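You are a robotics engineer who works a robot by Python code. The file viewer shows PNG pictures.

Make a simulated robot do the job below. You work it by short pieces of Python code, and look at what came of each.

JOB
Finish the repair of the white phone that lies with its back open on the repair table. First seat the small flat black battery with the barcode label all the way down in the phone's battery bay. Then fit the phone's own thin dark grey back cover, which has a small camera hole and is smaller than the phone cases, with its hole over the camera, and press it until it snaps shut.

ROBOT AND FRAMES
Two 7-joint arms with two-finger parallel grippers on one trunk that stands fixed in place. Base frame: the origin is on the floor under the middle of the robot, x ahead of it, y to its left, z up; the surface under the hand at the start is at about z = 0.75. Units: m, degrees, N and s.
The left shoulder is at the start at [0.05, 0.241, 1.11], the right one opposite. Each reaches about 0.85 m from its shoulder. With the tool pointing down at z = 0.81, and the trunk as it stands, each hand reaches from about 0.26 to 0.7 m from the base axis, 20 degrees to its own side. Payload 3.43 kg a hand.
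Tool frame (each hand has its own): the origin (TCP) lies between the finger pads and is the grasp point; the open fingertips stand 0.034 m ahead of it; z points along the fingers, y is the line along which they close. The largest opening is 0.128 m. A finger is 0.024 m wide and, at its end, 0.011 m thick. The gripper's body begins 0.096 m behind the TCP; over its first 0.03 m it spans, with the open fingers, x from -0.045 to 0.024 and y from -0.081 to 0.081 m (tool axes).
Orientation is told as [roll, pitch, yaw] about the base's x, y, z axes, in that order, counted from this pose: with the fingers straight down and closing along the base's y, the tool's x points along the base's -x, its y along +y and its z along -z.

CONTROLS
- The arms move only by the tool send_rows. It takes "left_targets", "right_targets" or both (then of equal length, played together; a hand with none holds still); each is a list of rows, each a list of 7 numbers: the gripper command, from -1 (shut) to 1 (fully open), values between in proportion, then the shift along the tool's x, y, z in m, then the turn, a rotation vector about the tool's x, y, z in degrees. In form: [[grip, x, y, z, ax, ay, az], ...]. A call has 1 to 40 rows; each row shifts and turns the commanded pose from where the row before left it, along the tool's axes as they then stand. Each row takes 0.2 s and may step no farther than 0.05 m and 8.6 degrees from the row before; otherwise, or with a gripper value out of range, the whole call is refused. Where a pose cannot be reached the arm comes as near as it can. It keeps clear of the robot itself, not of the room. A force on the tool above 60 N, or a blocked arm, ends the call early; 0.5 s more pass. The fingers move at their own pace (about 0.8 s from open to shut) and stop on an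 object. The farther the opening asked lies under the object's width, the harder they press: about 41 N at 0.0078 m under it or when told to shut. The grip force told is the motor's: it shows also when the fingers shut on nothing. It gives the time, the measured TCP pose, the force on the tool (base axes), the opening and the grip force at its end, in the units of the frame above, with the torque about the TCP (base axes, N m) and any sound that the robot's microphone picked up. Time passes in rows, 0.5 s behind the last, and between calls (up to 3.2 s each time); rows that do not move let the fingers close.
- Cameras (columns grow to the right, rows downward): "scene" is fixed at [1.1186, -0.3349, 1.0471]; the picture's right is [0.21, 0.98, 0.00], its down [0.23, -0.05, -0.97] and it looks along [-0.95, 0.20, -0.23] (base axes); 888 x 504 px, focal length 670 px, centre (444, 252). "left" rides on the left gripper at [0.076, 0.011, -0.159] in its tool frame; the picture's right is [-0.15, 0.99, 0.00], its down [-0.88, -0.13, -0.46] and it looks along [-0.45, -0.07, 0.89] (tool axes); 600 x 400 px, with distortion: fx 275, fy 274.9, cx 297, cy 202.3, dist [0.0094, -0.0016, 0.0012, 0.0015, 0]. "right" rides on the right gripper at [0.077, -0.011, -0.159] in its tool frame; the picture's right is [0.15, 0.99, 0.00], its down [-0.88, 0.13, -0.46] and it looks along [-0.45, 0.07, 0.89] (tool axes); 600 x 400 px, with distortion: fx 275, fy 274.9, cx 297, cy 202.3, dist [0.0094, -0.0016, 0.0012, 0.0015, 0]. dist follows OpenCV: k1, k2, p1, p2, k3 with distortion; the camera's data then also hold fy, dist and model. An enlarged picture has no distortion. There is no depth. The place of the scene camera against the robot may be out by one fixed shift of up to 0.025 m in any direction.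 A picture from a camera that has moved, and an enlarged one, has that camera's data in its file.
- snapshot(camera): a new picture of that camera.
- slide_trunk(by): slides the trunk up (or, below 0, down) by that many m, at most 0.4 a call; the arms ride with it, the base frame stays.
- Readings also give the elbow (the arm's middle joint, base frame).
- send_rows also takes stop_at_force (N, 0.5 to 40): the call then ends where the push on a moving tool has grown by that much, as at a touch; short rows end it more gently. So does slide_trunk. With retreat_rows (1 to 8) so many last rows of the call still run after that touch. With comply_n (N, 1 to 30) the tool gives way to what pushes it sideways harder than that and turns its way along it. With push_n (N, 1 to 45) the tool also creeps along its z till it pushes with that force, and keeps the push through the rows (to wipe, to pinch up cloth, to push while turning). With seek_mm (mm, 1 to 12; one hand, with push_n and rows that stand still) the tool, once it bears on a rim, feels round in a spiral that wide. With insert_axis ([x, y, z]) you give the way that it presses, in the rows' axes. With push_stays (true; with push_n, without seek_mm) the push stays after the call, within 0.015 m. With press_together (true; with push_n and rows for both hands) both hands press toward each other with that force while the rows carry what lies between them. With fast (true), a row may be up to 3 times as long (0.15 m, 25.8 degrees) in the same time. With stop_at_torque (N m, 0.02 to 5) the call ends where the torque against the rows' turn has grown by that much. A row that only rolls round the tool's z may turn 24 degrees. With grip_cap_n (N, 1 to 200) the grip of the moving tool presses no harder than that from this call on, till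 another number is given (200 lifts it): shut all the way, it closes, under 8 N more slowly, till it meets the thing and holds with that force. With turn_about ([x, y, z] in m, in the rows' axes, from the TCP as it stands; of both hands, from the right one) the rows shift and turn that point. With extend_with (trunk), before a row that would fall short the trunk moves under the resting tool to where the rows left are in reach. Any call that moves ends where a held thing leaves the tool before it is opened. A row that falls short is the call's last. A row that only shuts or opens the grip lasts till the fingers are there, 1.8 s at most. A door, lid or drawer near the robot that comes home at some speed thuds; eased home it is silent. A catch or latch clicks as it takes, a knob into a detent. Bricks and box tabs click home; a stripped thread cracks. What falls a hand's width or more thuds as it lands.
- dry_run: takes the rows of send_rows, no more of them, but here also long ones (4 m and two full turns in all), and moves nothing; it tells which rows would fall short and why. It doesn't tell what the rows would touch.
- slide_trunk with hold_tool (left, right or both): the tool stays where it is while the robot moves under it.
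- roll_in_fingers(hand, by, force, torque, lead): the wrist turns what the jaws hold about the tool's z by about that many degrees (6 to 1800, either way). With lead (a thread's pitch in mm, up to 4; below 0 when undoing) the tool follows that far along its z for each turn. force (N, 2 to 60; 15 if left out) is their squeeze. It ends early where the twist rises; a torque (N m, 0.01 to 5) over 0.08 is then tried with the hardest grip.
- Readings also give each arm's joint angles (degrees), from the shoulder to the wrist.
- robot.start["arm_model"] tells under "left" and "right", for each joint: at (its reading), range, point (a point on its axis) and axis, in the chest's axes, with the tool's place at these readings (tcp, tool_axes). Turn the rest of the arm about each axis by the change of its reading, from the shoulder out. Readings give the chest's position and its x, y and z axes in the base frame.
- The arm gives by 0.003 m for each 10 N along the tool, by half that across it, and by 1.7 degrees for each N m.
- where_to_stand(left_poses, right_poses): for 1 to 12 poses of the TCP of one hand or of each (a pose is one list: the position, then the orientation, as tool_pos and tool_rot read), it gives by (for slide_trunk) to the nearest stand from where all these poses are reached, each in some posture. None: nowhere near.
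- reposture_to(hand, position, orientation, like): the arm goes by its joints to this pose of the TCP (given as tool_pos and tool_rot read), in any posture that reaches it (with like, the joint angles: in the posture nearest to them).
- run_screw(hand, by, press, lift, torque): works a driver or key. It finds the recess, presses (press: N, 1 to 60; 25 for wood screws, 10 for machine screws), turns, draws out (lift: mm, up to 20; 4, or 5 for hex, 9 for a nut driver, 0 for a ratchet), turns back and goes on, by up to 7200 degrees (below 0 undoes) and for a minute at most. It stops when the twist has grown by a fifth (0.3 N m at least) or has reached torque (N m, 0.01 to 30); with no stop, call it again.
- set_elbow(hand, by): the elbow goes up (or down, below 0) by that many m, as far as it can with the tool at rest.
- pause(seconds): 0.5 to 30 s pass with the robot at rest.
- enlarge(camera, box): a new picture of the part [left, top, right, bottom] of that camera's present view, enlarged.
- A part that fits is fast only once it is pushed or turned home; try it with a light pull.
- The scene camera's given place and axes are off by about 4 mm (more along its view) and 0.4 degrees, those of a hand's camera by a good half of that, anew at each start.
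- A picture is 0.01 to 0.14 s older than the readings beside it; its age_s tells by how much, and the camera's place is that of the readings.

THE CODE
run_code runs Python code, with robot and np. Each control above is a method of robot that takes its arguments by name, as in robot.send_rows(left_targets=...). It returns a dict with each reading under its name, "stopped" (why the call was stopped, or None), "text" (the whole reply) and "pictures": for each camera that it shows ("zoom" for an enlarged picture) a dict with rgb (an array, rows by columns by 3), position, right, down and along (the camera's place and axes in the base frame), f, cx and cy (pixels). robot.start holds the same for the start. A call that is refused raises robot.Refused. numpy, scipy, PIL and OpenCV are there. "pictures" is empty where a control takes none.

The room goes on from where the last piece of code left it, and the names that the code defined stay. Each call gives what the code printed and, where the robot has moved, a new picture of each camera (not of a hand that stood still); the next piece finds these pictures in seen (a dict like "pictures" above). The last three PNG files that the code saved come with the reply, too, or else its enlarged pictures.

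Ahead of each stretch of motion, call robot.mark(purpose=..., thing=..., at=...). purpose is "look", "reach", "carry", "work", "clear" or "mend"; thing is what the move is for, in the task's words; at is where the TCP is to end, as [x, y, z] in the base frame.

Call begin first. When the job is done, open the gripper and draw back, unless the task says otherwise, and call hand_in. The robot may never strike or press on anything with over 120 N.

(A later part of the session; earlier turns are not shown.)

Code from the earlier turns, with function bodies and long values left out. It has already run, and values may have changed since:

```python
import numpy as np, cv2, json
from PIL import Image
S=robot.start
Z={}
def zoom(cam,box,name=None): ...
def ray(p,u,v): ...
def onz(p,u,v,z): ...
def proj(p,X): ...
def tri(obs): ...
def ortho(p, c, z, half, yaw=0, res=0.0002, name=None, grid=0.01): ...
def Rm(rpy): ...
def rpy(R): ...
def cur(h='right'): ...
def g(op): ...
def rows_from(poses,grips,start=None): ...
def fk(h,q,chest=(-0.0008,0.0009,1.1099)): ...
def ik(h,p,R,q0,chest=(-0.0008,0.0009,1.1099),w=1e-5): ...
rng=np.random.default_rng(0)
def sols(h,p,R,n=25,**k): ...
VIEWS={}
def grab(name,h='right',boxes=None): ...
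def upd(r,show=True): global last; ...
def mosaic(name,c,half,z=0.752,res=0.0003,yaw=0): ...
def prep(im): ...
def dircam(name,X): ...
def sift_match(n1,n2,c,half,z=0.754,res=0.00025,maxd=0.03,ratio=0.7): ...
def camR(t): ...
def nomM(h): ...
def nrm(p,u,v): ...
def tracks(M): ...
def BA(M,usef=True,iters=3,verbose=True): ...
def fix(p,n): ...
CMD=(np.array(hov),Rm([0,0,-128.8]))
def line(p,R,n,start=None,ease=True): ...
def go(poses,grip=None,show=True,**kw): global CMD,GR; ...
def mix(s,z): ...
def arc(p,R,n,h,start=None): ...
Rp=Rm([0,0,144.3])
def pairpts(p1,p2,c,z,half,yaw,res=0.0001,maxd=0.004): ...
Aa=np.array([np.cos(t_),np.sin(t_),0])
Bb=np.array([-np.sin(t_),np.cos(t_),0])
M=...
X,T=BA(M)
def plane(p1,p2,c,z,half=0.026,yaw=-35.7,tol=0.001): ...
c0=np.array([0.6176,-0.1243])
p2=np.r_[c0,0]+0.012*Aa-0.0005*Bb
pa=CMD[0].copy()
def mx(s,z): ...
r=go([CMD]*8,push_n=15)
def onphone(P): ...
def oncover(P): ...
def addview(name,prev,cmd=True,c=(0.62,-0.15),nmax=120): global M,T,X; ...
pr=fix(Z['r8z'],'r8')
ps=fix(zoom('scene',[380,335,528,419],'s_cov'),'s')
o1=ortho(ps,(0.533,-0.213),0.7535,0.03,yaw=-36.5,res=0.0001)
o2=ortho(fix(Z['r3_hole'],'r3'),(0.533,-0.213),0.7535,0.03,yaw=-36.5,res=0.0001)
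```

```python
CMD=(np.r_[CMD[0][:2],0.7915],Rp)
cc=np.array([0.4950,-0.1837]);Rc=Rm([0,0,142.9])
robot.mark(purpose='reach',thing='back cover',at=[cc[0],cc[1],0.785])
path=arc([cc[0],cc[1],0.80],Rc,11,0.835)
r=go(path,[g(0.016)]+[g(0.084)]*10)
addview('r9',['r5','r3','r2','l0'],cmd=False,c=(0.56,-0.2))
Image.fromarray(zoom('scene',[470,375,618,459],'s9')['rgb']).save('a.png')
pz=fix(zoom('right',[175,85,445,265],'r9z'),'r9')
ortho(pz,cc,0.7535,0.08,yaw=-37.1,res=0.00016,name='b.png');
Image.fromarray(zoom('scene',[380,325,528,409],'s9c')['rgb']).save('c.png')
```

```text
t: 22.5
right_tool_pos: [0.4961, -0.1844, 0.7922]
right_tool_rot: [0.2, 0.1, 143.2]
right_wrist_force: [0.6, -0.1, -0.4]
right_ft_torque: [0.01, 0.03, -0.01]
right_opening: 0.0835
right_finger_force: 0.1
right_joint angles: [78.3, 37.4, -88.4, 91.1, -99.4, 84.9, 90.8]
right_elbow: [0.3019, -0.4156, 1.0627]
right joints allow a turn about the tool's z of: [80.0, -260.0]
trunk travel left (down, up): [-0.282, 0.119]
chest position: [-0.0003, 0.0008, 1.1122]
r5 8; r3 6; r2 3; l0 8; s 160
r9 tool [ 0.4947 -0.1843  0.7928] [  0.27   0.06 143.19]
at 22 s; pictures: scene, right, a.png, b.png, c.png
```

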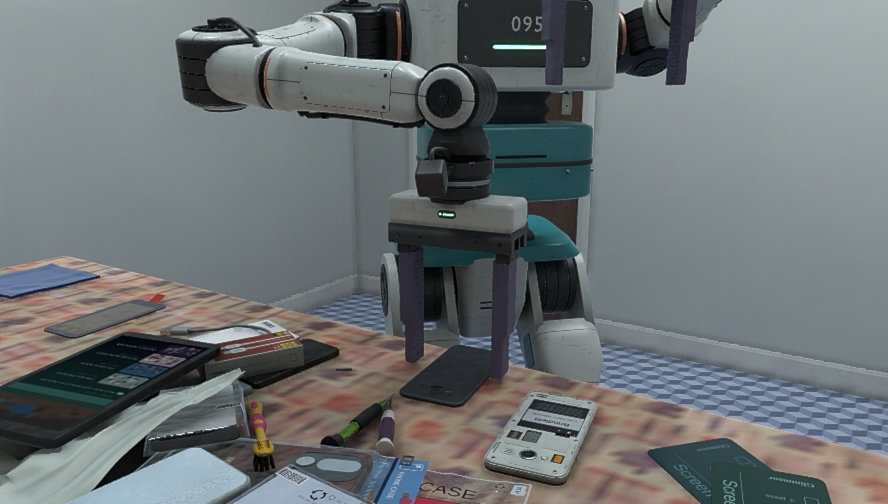

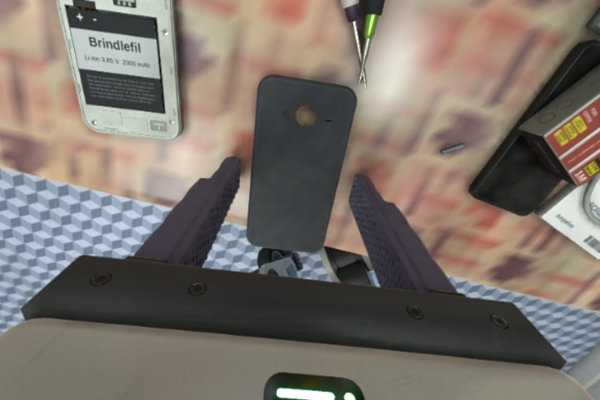

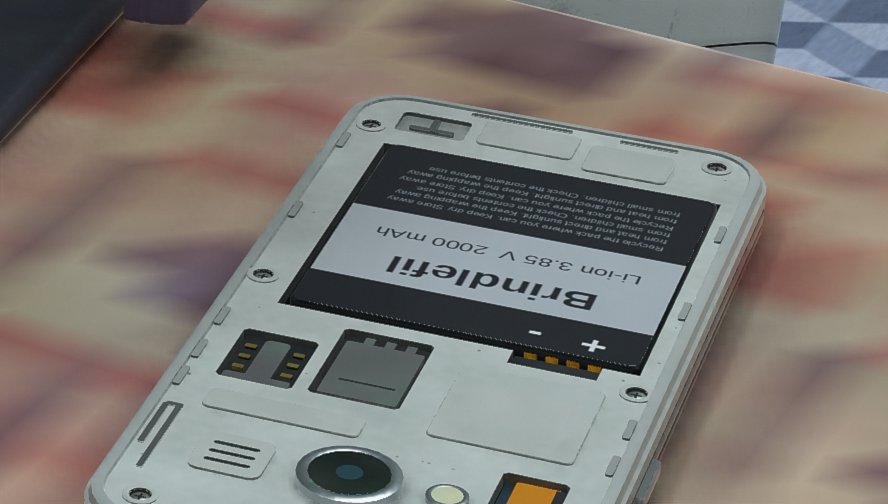

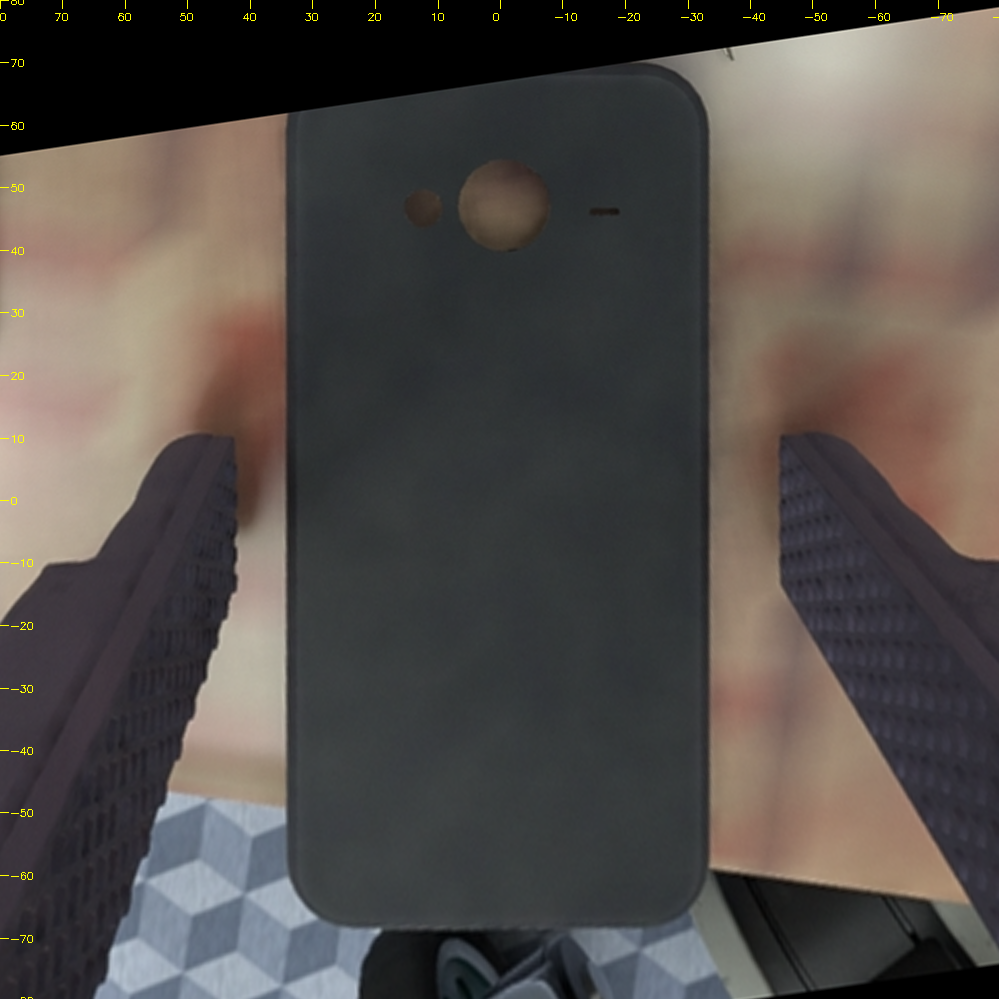

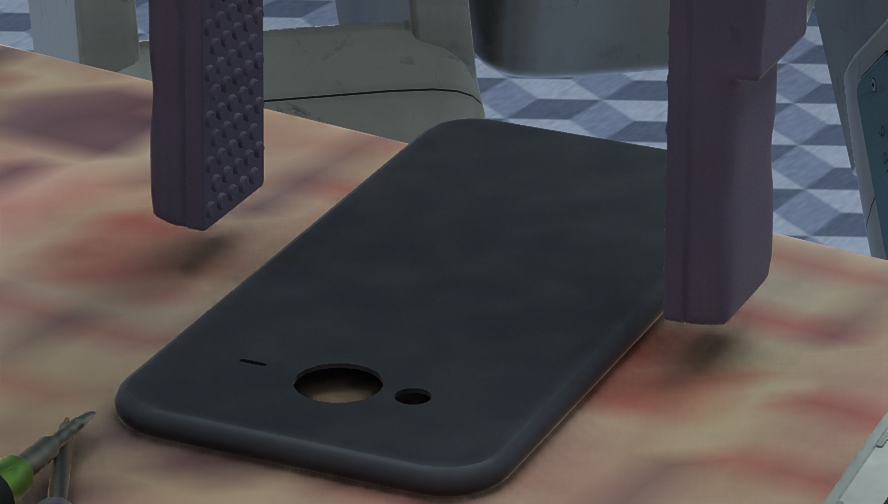

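```python
pr=fix(zoom('right',[45,0,225,120],'r9p'),'r9');ps=fix(Z['s9'],'s')
co=plane(pr,ps,c0,0.7575)
o1=ortho(pr,c0,0.7573,0.04,yaw=-35.7,res=0.00016);o2=ortho(ps,c0,0.7573,0.04,yaw=-35.7,res=0.00016)
Image.fromarray(np.hstack([o1,o2])).save('c.png')
if co[2]<0.7579 and abs(np.degrees(co[0]))<0.6:
    CMD=(np.r_[cc,0.7928],Rc)
    r=go([(np.r_[cc,z],Rc) for z in (0.789,0.786,0.7845)],g(0.076),show=False)
    print(r['right_tool_pos'],r['right_wrist_force'])
    r=go([CMD],-1,grip_cap_n=12)
    Image.fromarray(zoom('scene',[380,325,528,409],'s10')['rgb']).save('a.png')
    Image.fromarray(zoom('right',[160,65,445,255],'r10z')['rgb']).save('b.png')
```

```text
plane n 319 slope a,b deg [ 0.0175 -0.0528] z 0.75745
[0.4943, -0.1836, 0.7844] [-0.6, -0.3, 1.4]
t: 24.8
right_tool_pos: [0.4942, -0.1836, 0.7844]
right_tool_rot: [0.2, 0.0, 142.8]
right_wrist_force: [0.6, 0.4, 0.2]
right_mean force: [0.0, -0.07, 0.16]
right_ft_torque: [0.01, -0.02, 0.0]
right_opening: 0.0681
right_finger_force: 9.6
right_joint angles: [77.5, 37.1, -88.7, 90.5, -100.1, 84.0, 91.1]
right_elbow: [0.3016, -0.4124, 1.0545]
right joints allow a turn about the tool's z of: [80.0, -260.0]
trunk travel left (down, up): [-0.282, 0.119]
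chest position: [-0.0003, 0.0008, 1.1122]
at 25 s; pictures: scene, right, c.png, a.png, b.png
```

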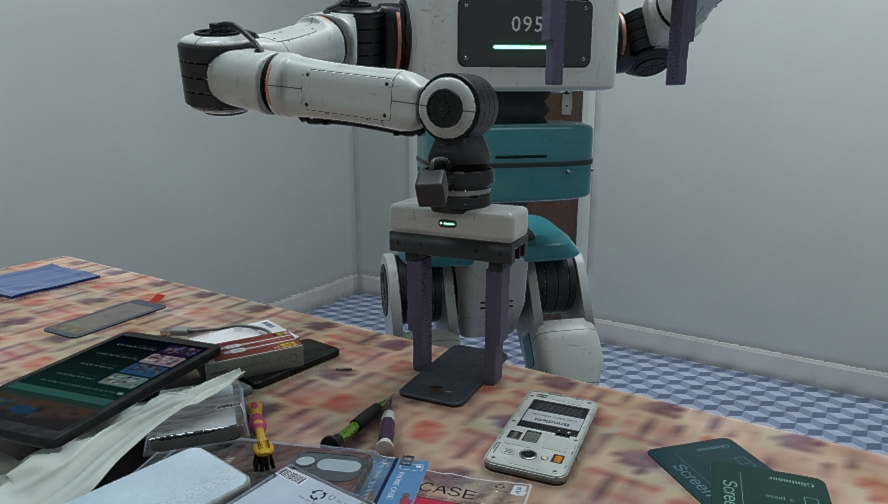

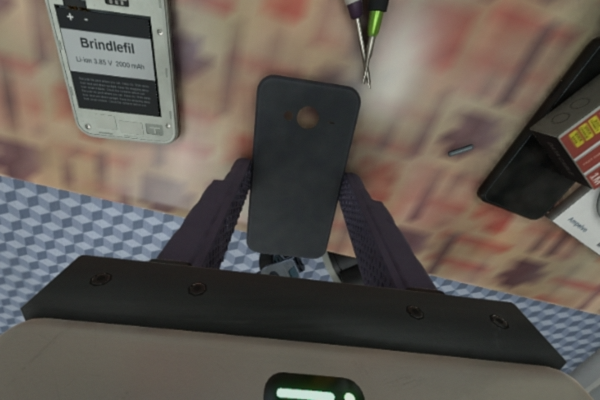

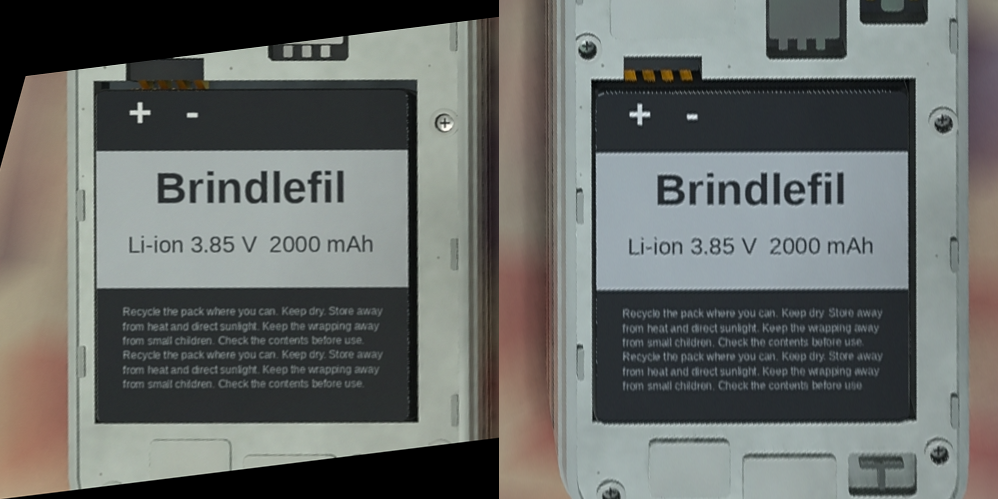

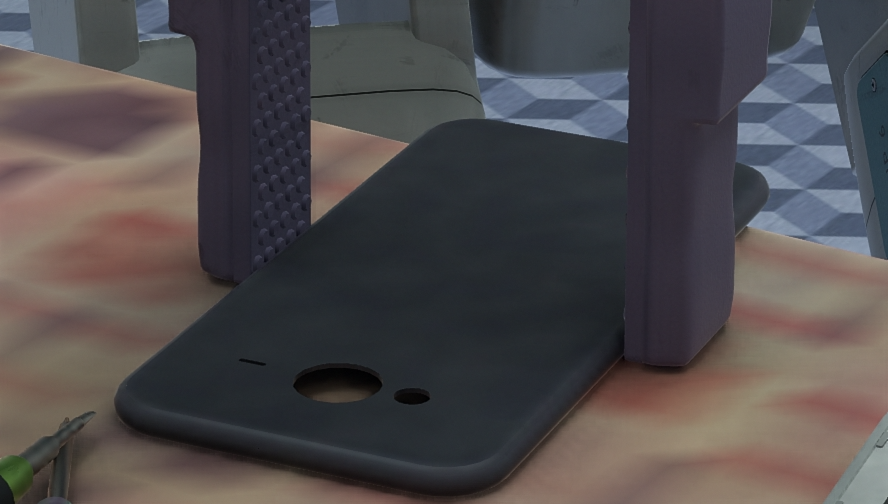

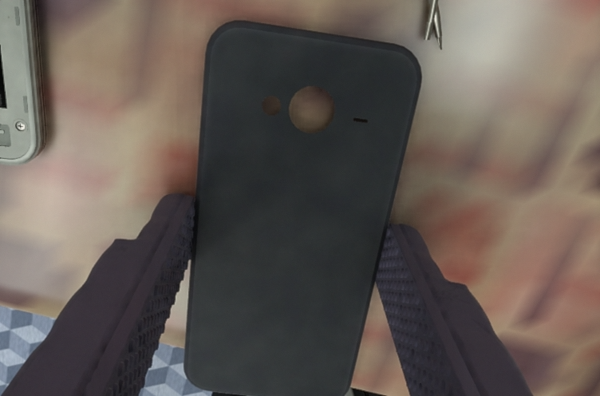

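```python
pc=np.array([0.6340,-0.1395])
ms=[mosaic(n,pc,0.075,z=0.7573,res=0.00015,yaw=-35.7)[0][:,230:770] for n in ('r8','r6','s')]
Image.fromarray(np.hstack(ms)).save('a.png')
Z['s_ph10']=zoom('scene',[460,385,630,490])
```

```text
at 25 s; pictures: a.png
```

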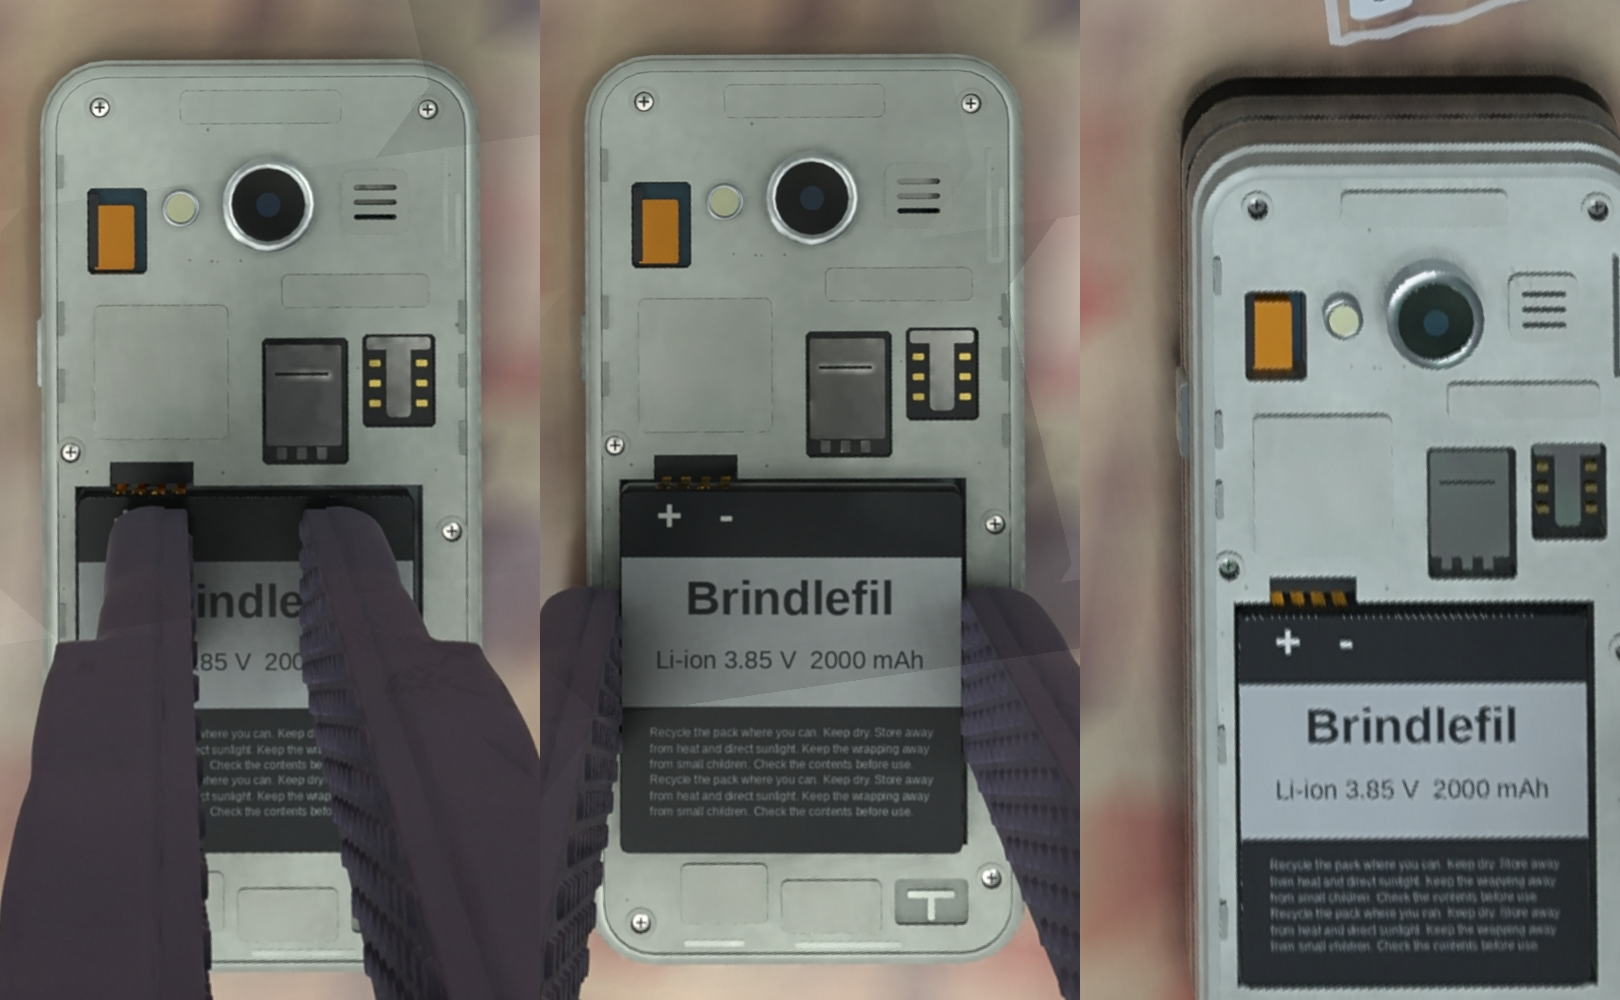

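```python
def cmosaic(n,*a,**k):
    VIEWS['_']={'tiles':[fix(t,n) for t in VIEWS[n]['tiles']]}
    try: return mosaic('_',*a,**k)[0]
    finally: del VIEWS['_']
ms=[cmosaic('r8',pc,0.075,z=0.7573,res=0.00015,yaw=-35.7)[:,230:770],ortho(fix(Z['s_ph10'],'s'),pc,0.7573,0.075,yaw=-35.7,res=0.00015)[:,230:770]]
Image.fromarray(np.hstack(ms)).save('a.png')
```

```text
at 25 s; pictures: a.png
```

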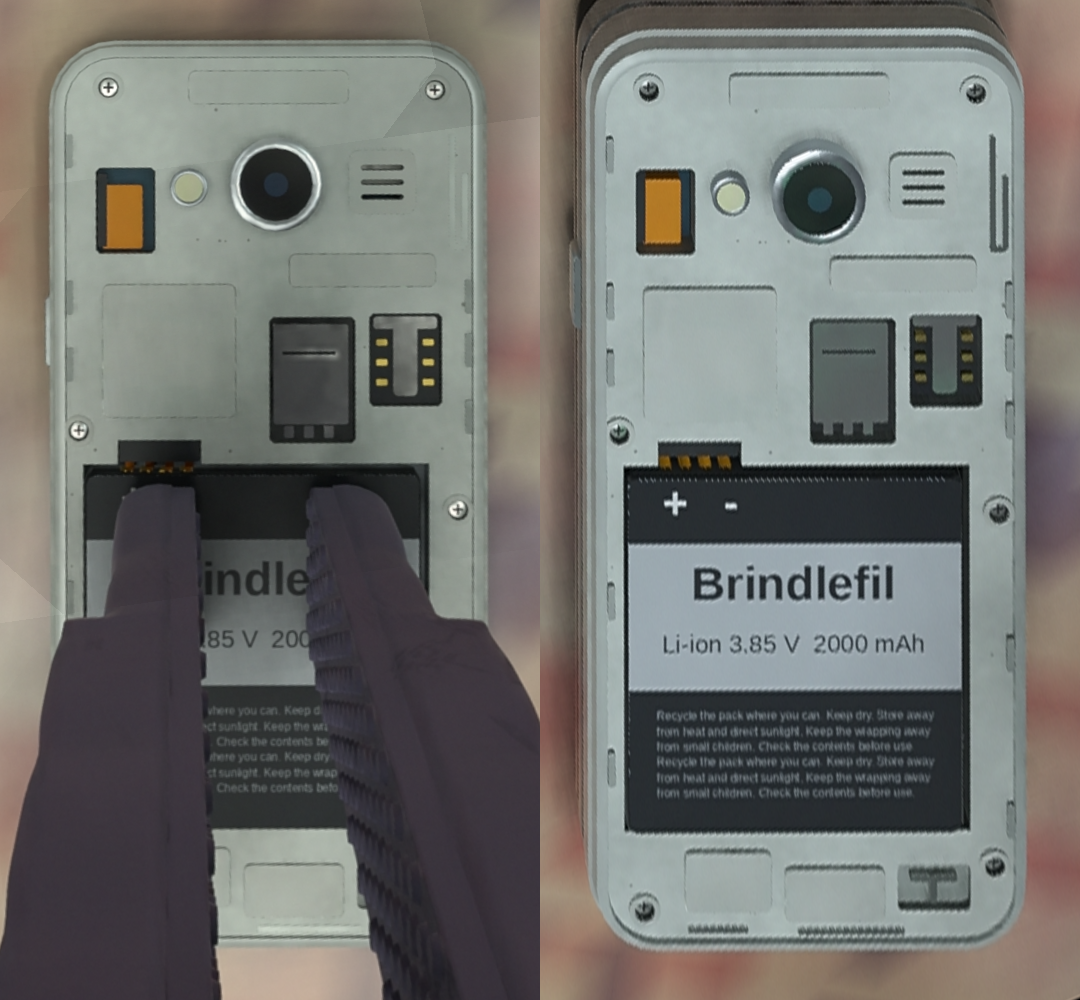

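```python
PC=pc+0.0003*Aa[:2]+0.0001*Bb[:2];Rq=Rm([0,0,144.4])
path=arc([PC[0],PC[1],0.797],Rq,12,0.835)
dr=robot.dry_run(right_targets=rows_from(path+[(np.r_[PC,0.782],Rq)],[-1]*13,CMD))['text'];print(dr)
if dr.startswith('every'):
    robot.mark(purpose='carry',thing='back cover',at=[float(PC[0]),float(PC[1]),0.79])
    r=go(path)
    addview('r11',['r8','r5'],cmd=False)
    Image.fromarray(zoom('scene',[460,380,630,485],'s11')['rgb']).save('a.png')
    Image.fromarray(zoom('right',[235,65,385,165],'r11h')['rgb']).save('b.png')
    ms=[cmosaic('r11',pc,0.075,z=0.766,res=0.00015,yaw=-35.7)[:,230:770],ortho(fix(Z['s11'],'s'),pc,0.766,0.075,yaw=-35.7,res=0.00015)[:,230:770]]
    Image.fromarray(np.hstack(ms)).save('c.png')
```

```text
every row is in reach
t: 27.5
right_tool_pos: [0.6335, -0.1387, 0.7969]
right_tool_rot: [0.1, 0.0, 144.2]
right_wrist_force: [0.7, 0.1, 0.2]
right_ft_torque: [-0.03, 0.0, -0.01]
right_opening: 0.0681
right_finger_force: 9.7
right_joint angles: [81.4, 5.8, -86.5, 31.9, -96.9, 84.2, 61.9]
right_elbow: [0.3574, -0.2522, 1.065]
right joints allow a turn about the tool's z of: [110.0, -230.0]
trunk travel left (down, up): [-0.282, 0.119]
chest position: [-0.0002, 0.0007, 1.1122]
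r8 285; r5 214; s 75
r11 tool [ 0.6339 -0.1393  0.7974] [  0.09   0.06 144.28]
at 28 s; pictures: scene, right, a.png, b.png, c.png
```

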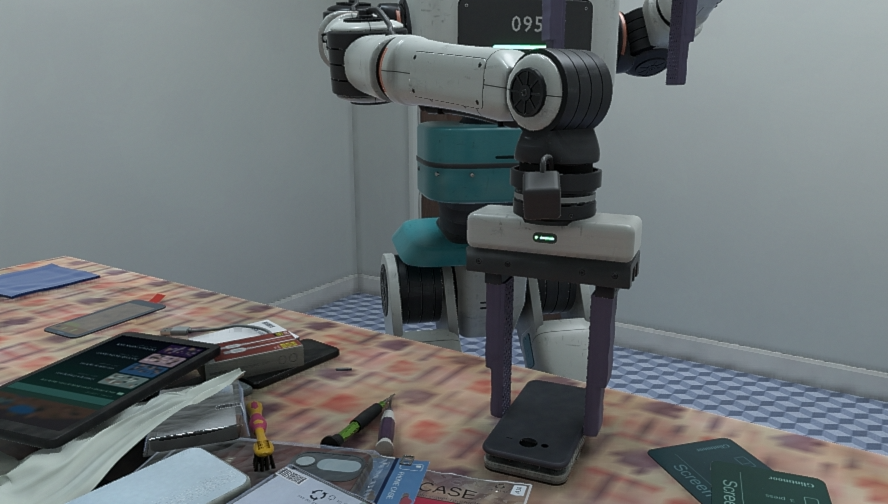

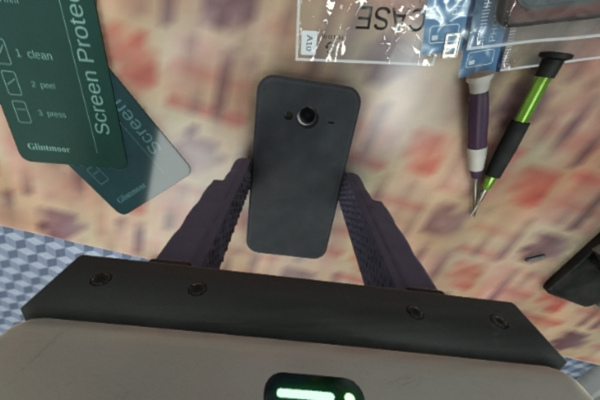

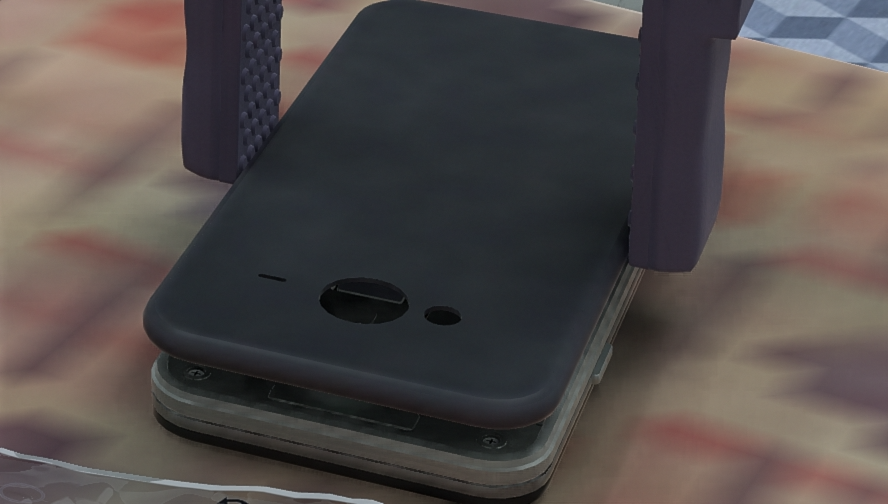

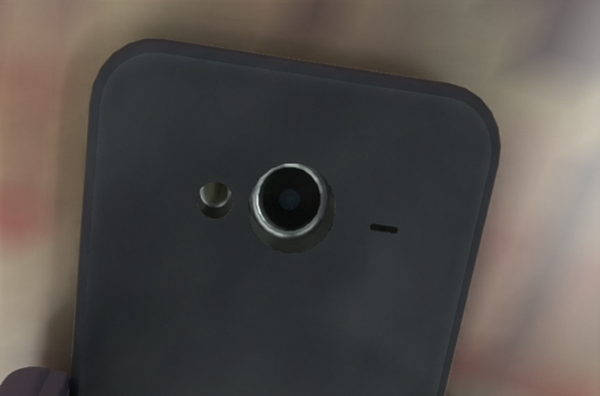

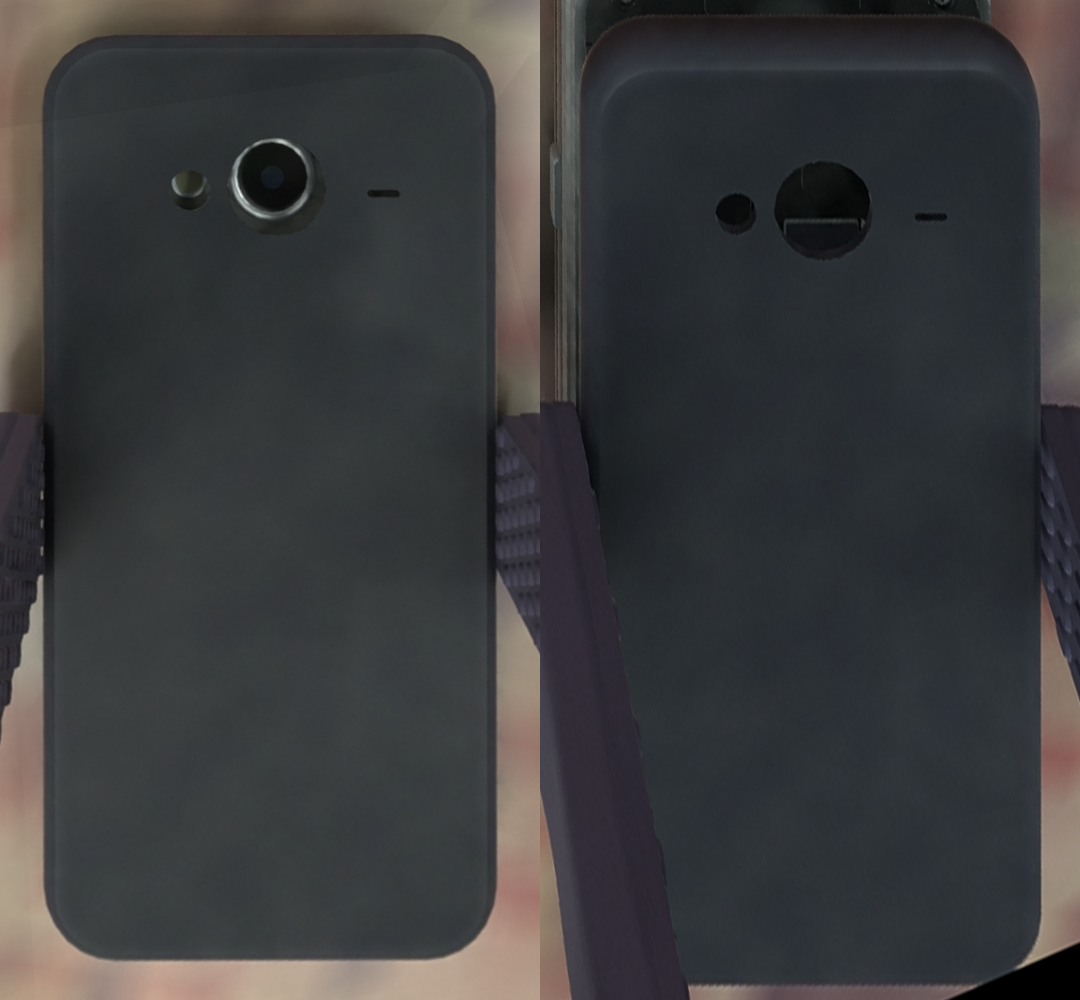

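```python
p1=CMD[0]-0.0002*Aa
r=go([(p1-[0,0,d],Rq) for d in (0.003,0.005,0.0065,0.0075,0.0085,0.0095,0.0105)],stop_at_force=4)
addview('r12',['r8','r11'],cmd=False,nmax=60)
Image.fromarray(zoom('scene',[460,380,630,485],'s12')['rgb']).save('a.png')
Image.fromarray(zoom('right',[235,65,385,165],'r12h')['rgb']).save('b.png')
ms=[cmosaic('r12',pc,0.075,z=0.760,res=0.00015,yaw=-35.7)[:,230:770],ortho(fix(Z['s12'],'s'),pc,0.760,0.075,yaw=-35.7,res=0.00015)[:,230:770]]
Image.fromarray(np.hstack(ms)).save('c.png')
```

```text
t: 29.5
right_tool_pos: [0.6339, -0.1406, 0.7892]
right_tool_rot: [0.1, 0.0, 144.2]
right_wrist_force: [-0.1, -0.9, -0.4]
right_ft_torque: [-0.02, 0.06, -0.01]
right_opening: 0.0681
right_finger_force: 9.5
right_joint angles: [80.7, 4.9, -86.6, 30.2, -97.0, 83.4, 61.2]
right_elbow: [0.3586, -0.2454, 1.0602]
right joints allow a turn about the tool's z of: [110.0, -230.0]
trunk travel left (down, up): [-0.282, 0.119]
chest position: [-0.0004, 0.0008, 1.1122]
heard: snap
stopped in row 7 (right hand): the force on the tool changed by as much as was asked; the commanded pose now lies on the row's line, as far along as the tool got
STOPPED stopped in row 7 (right hand): the force on the tool changed by as much as was asked; the commanded pose now lies on the row's line, as far along as the tool got
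r8 284; r11 423; s 86
r12 tool [ 0.6343 -0.1387  0.7892] [  0.09   0.12 144.25]
at 30 s; pictures: scene, right, a.png, b.png, c.png
```

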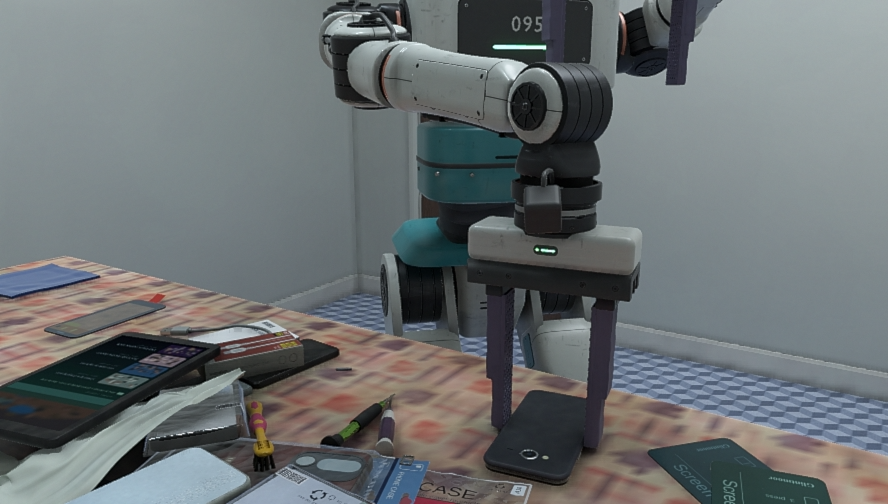

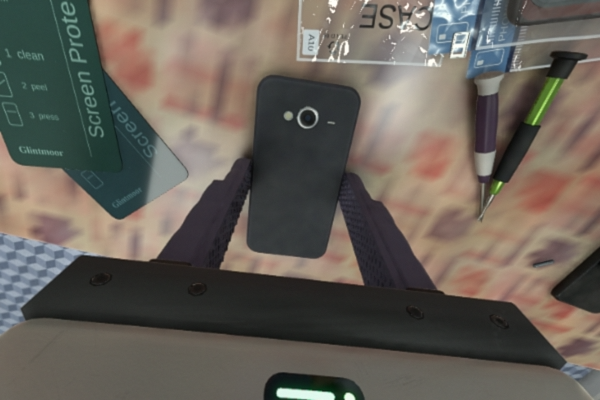

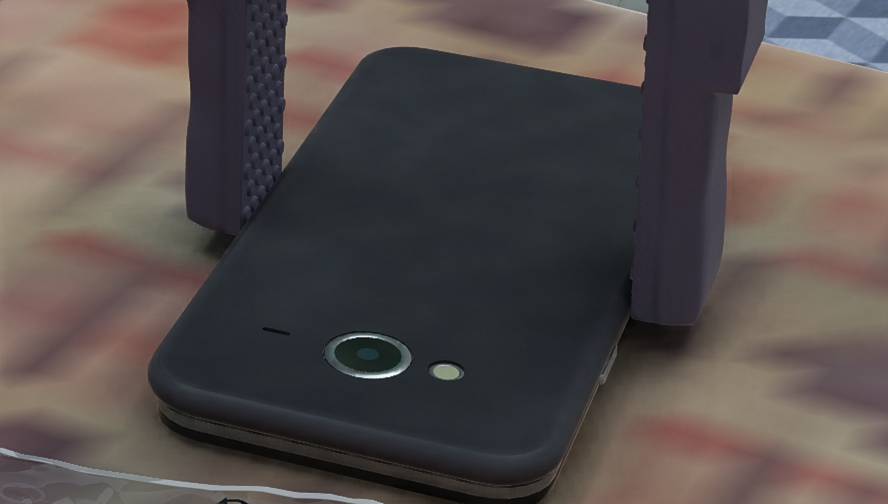

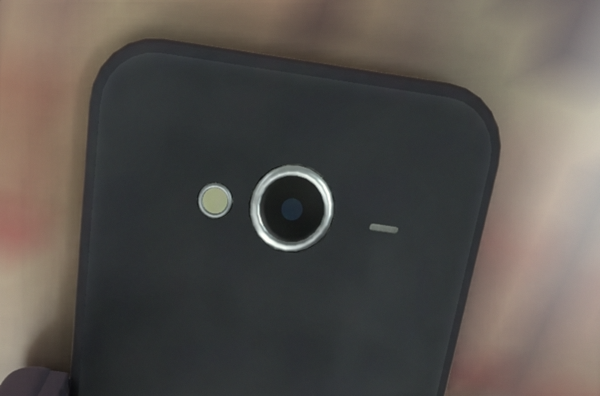

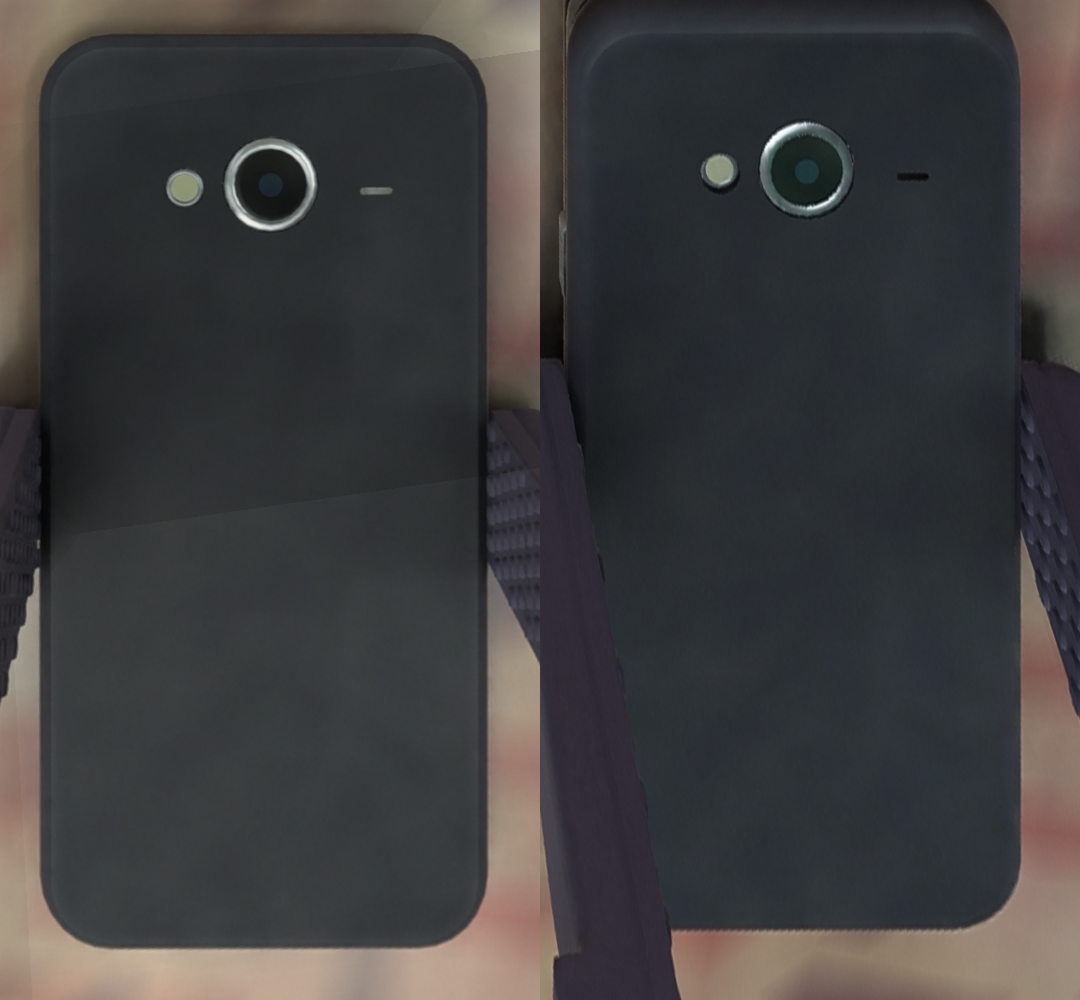

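```python
CMD=(np.r_[p1[:2],0.7890],Rq)
robot.mark(purpose='work',thing='back cover',at=[float(p1[0]),float(p1[1]),0.792])
r=go([(np.r_[p1[:2],z],Rq) for z in (0.7905,0.792,0.792,0.792,0.792)])
Z['s13']=zoom('scene',[460,380,630,485])
Image.fromarray(np.clip(zoom('scene',[455,410,603,494],'s13b')['rgb']*1.5,0,255).astype(np.uint8)).save('a.png')
Image.fromarray(np.vstack([Z[k]['rgb'][280:,100:700] for k in ('s11','s12','s13')])).save('b.png')
Image.fromarray(zoom('left',[200,180,300,260])['rgb']).save('c.png')
```

```text
t: 30.6
right_tool_pos: [0.6351, -0.1375, 0.7929]
right_tool_rot: [0.1, 0.0, 144.2]
right_wrist_force: [-0.7, 0.2, -1.0]
right_mean force: [-0.15, -0.04, -1.31]
right_ft_torque: [-0.03, 0.01, 0.0]
right_opening: 0.0681
right_finger_force: 9.2
right_joint angles: [81.1, 4.7, -86.6, 29.9, -96.9, 83.6, 61.1]
right_elbow: [0.3552, -0.2469, 1.0632]
right joints allow a turn about the tool's z of: [110.0, -230.0]
trunk travel left (down, up): [-0.282, 0.119]
chest position: [-0.0002, 0.0008, 1.1122]
at 31 s; pictures: scene, right, a.png, b.png, c.png
```

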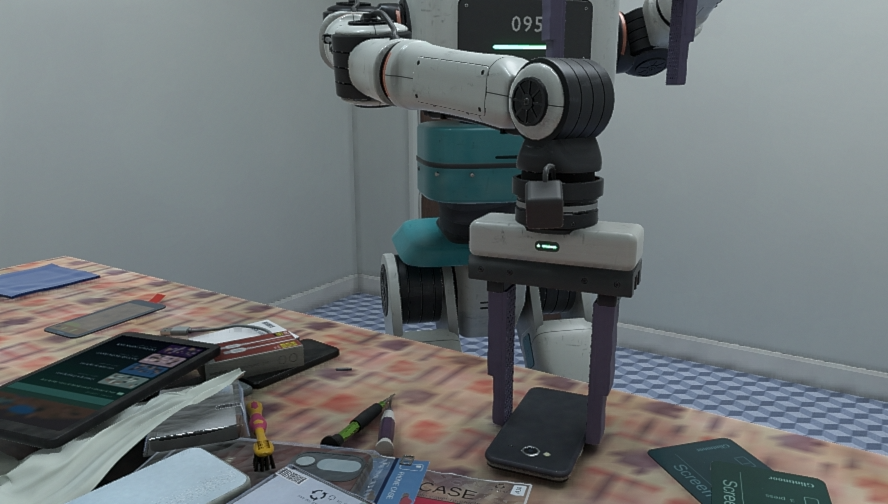

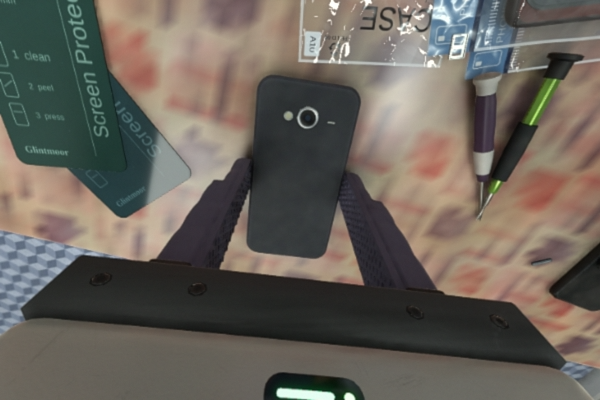

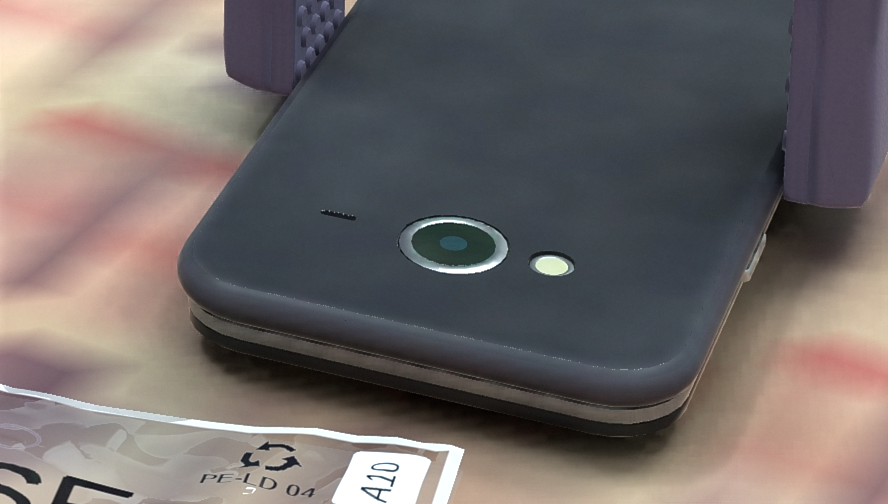

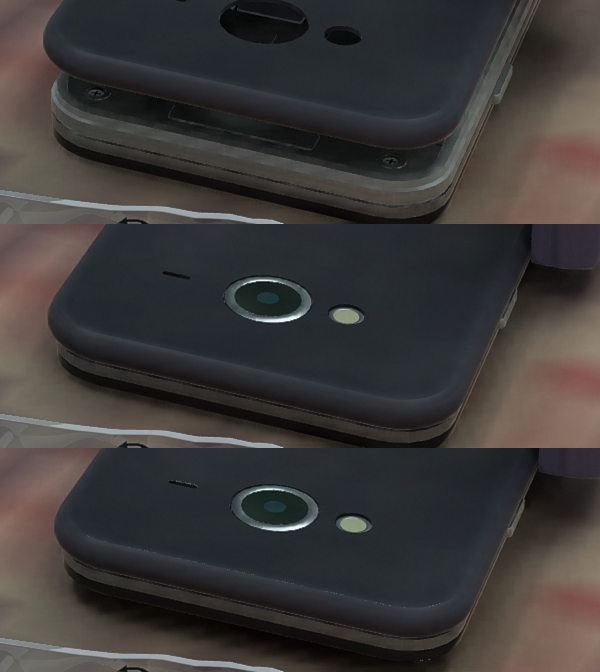

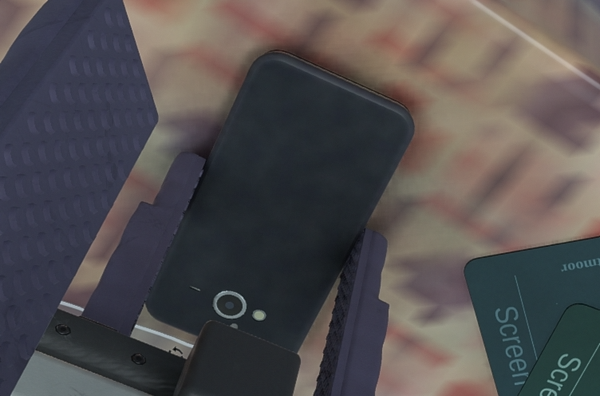

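```python
robot.mark(purpose='work',thing='back cover',at=[float(p1[0]),float(p1[1]),0.7885])
r=go([(np.r_[p1[:2],z],Rq) for z in (0.7905,0.7892,0.7882,0.7872,0.7862)],stop_at_force=6)
Image.fromarray(np.clip(zoom('scene',[455,410,603,494],'s14b')['rgb']*1.5,0,255).astype(np.uint8)).save('a.png')
Image.fromarray(np.clip(zoom('left',[230,183,284,219],'l14')['rgb']*1.6,0,255).astype(np.uint8)).save('b.png')
```

```text
t: 31.8
right_tool_pos: [0.6337, -0.1381, 0.7883]
right_tool_rot: [0.0, 0.0, 144.2]
right_wrist_force: [0.8, 0.5, 5.4]
right_ft_torque: [0.04, 0.12, -0.04]
right_opening: 0.0681
right_finger_force: 9.8
right_joint angles: [80.7, 4.8, -86.6, 30.0, -97.0, 83.2, 61.0]
right_elbow: [0.3579, -0.2483, 1.0626]
right joints allow a turn about the tool's z of: [110.0, -230.0]
trunk travel left (down, up): [-0.282, 0.119]
chest position: [-0.0008, 0.0009, 1.1123]
at 32 s; pictures: scene, right, a.png, b.png
```

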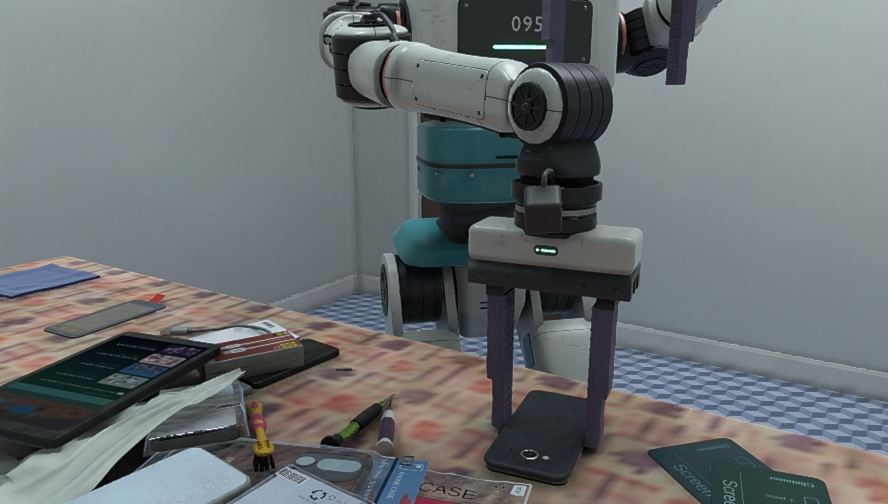

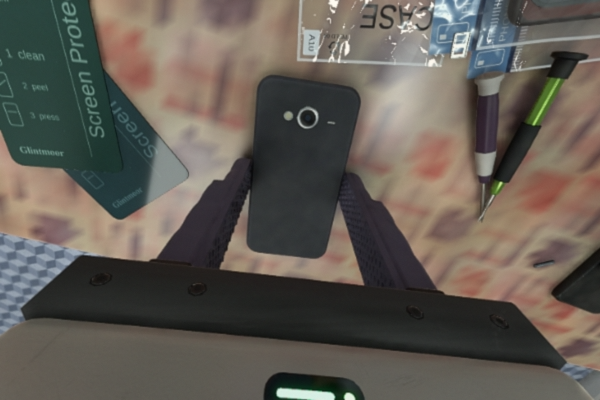

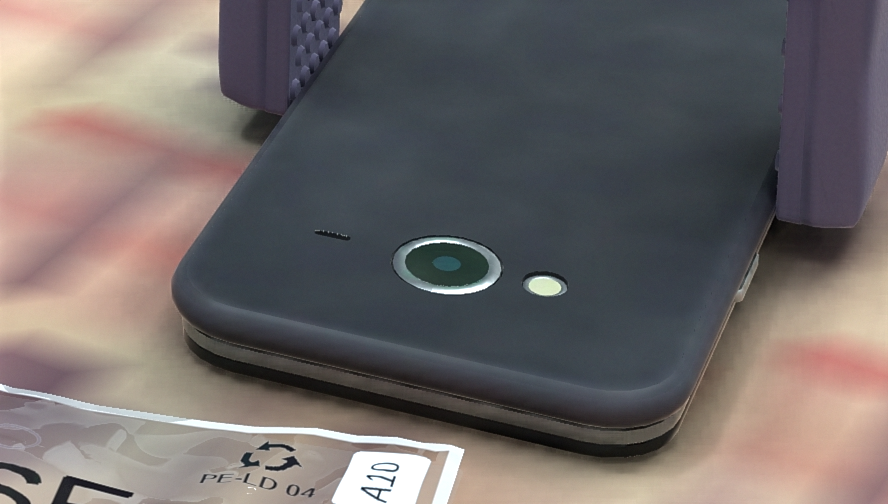

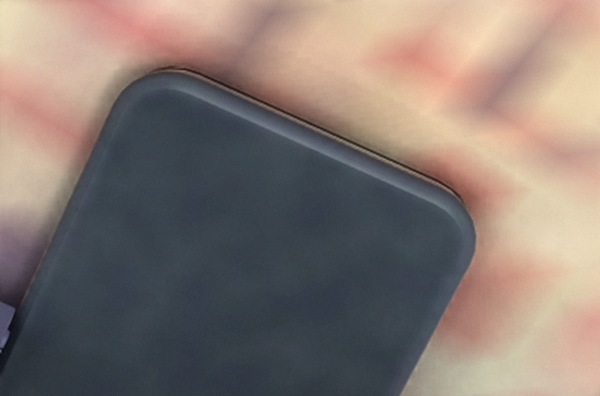

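```python
end=np.array([0.575,-0.205,0.90])
robot.mark(purpose='clear',thing='back cover',at=list(map(float,end)))
s0=np.r_[p1[:2],0.7882]
path=[(s0,Rq)]*4
for k in np.arange(1,8)/7:
    s=0.5*k+0.5*(3*k*k-2*k**3);path.append(((1-s)**2*s0+2*s*(1-s)*np.r_[s0[:2],0.87]+s*s*end,Rq))
r=go(path,1.0)
addview('r15',['r8','r5','l0'],cmd=False)
Image.fromarray(np.clip(zoom('scene',[460,385,630,490],'s15')['rgb']*1.4,0,255).astype(np.uint8)).save('a.png')
pl=fix(zoom('left',[205,183,295,258]),'l0')
ms=[cmosaic('r15',pc,0.075,z=0.759,res=0.00015,yaw=-35.7)[:,230:770],ortho(fix(Z['s15'],'s'),pc,0.759,0.075,yaw=-35.7,res=0.00015)[:,230:770]]
Image.fromarray(np.clip(np.hstack(ms)*1.5,0,255).astype(np.uint8)).save('b.png')
Image.fromarray(cv2.absdiff(robot.snapshot(camera='scene')['pictures']['scene']['rgb'],S['pictures']['scene']['rgb'])).save('c.png')
```

```text
t: 34.5
right_tool_pos: [0.5758, -0.2068, 0.9]
right_tool_rot: [0.0, 0.1, 144.3]
right_wrist_force: [0.2, -0.7, 0.1]
right_ft_torque: [-0.02, -0.01, -0.03]
right_opening: 0.1282
right_finger_force: 0.0
right_joint angles: [89.0, 29.7, -83.4, 68.7, -93.1, 95.3, 74.6]
right_elbow: [0.3282, -0.3783, 1.11]
right joints allow a turn about the tool's z of: [100.0, -240.0]
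trunk travel left (down, up): [-0.282, 0.119]
chest position: [-0.0002, 0.0009, 1.1122]
r8 112; r5 116; l0 85; s 92
r15 tool [ 0.5749 -0.2062  0.9   ] [ -0.13   0.19 144.19]
at 34 s; pictures: scene, right, a.png, b.png, c.png
```

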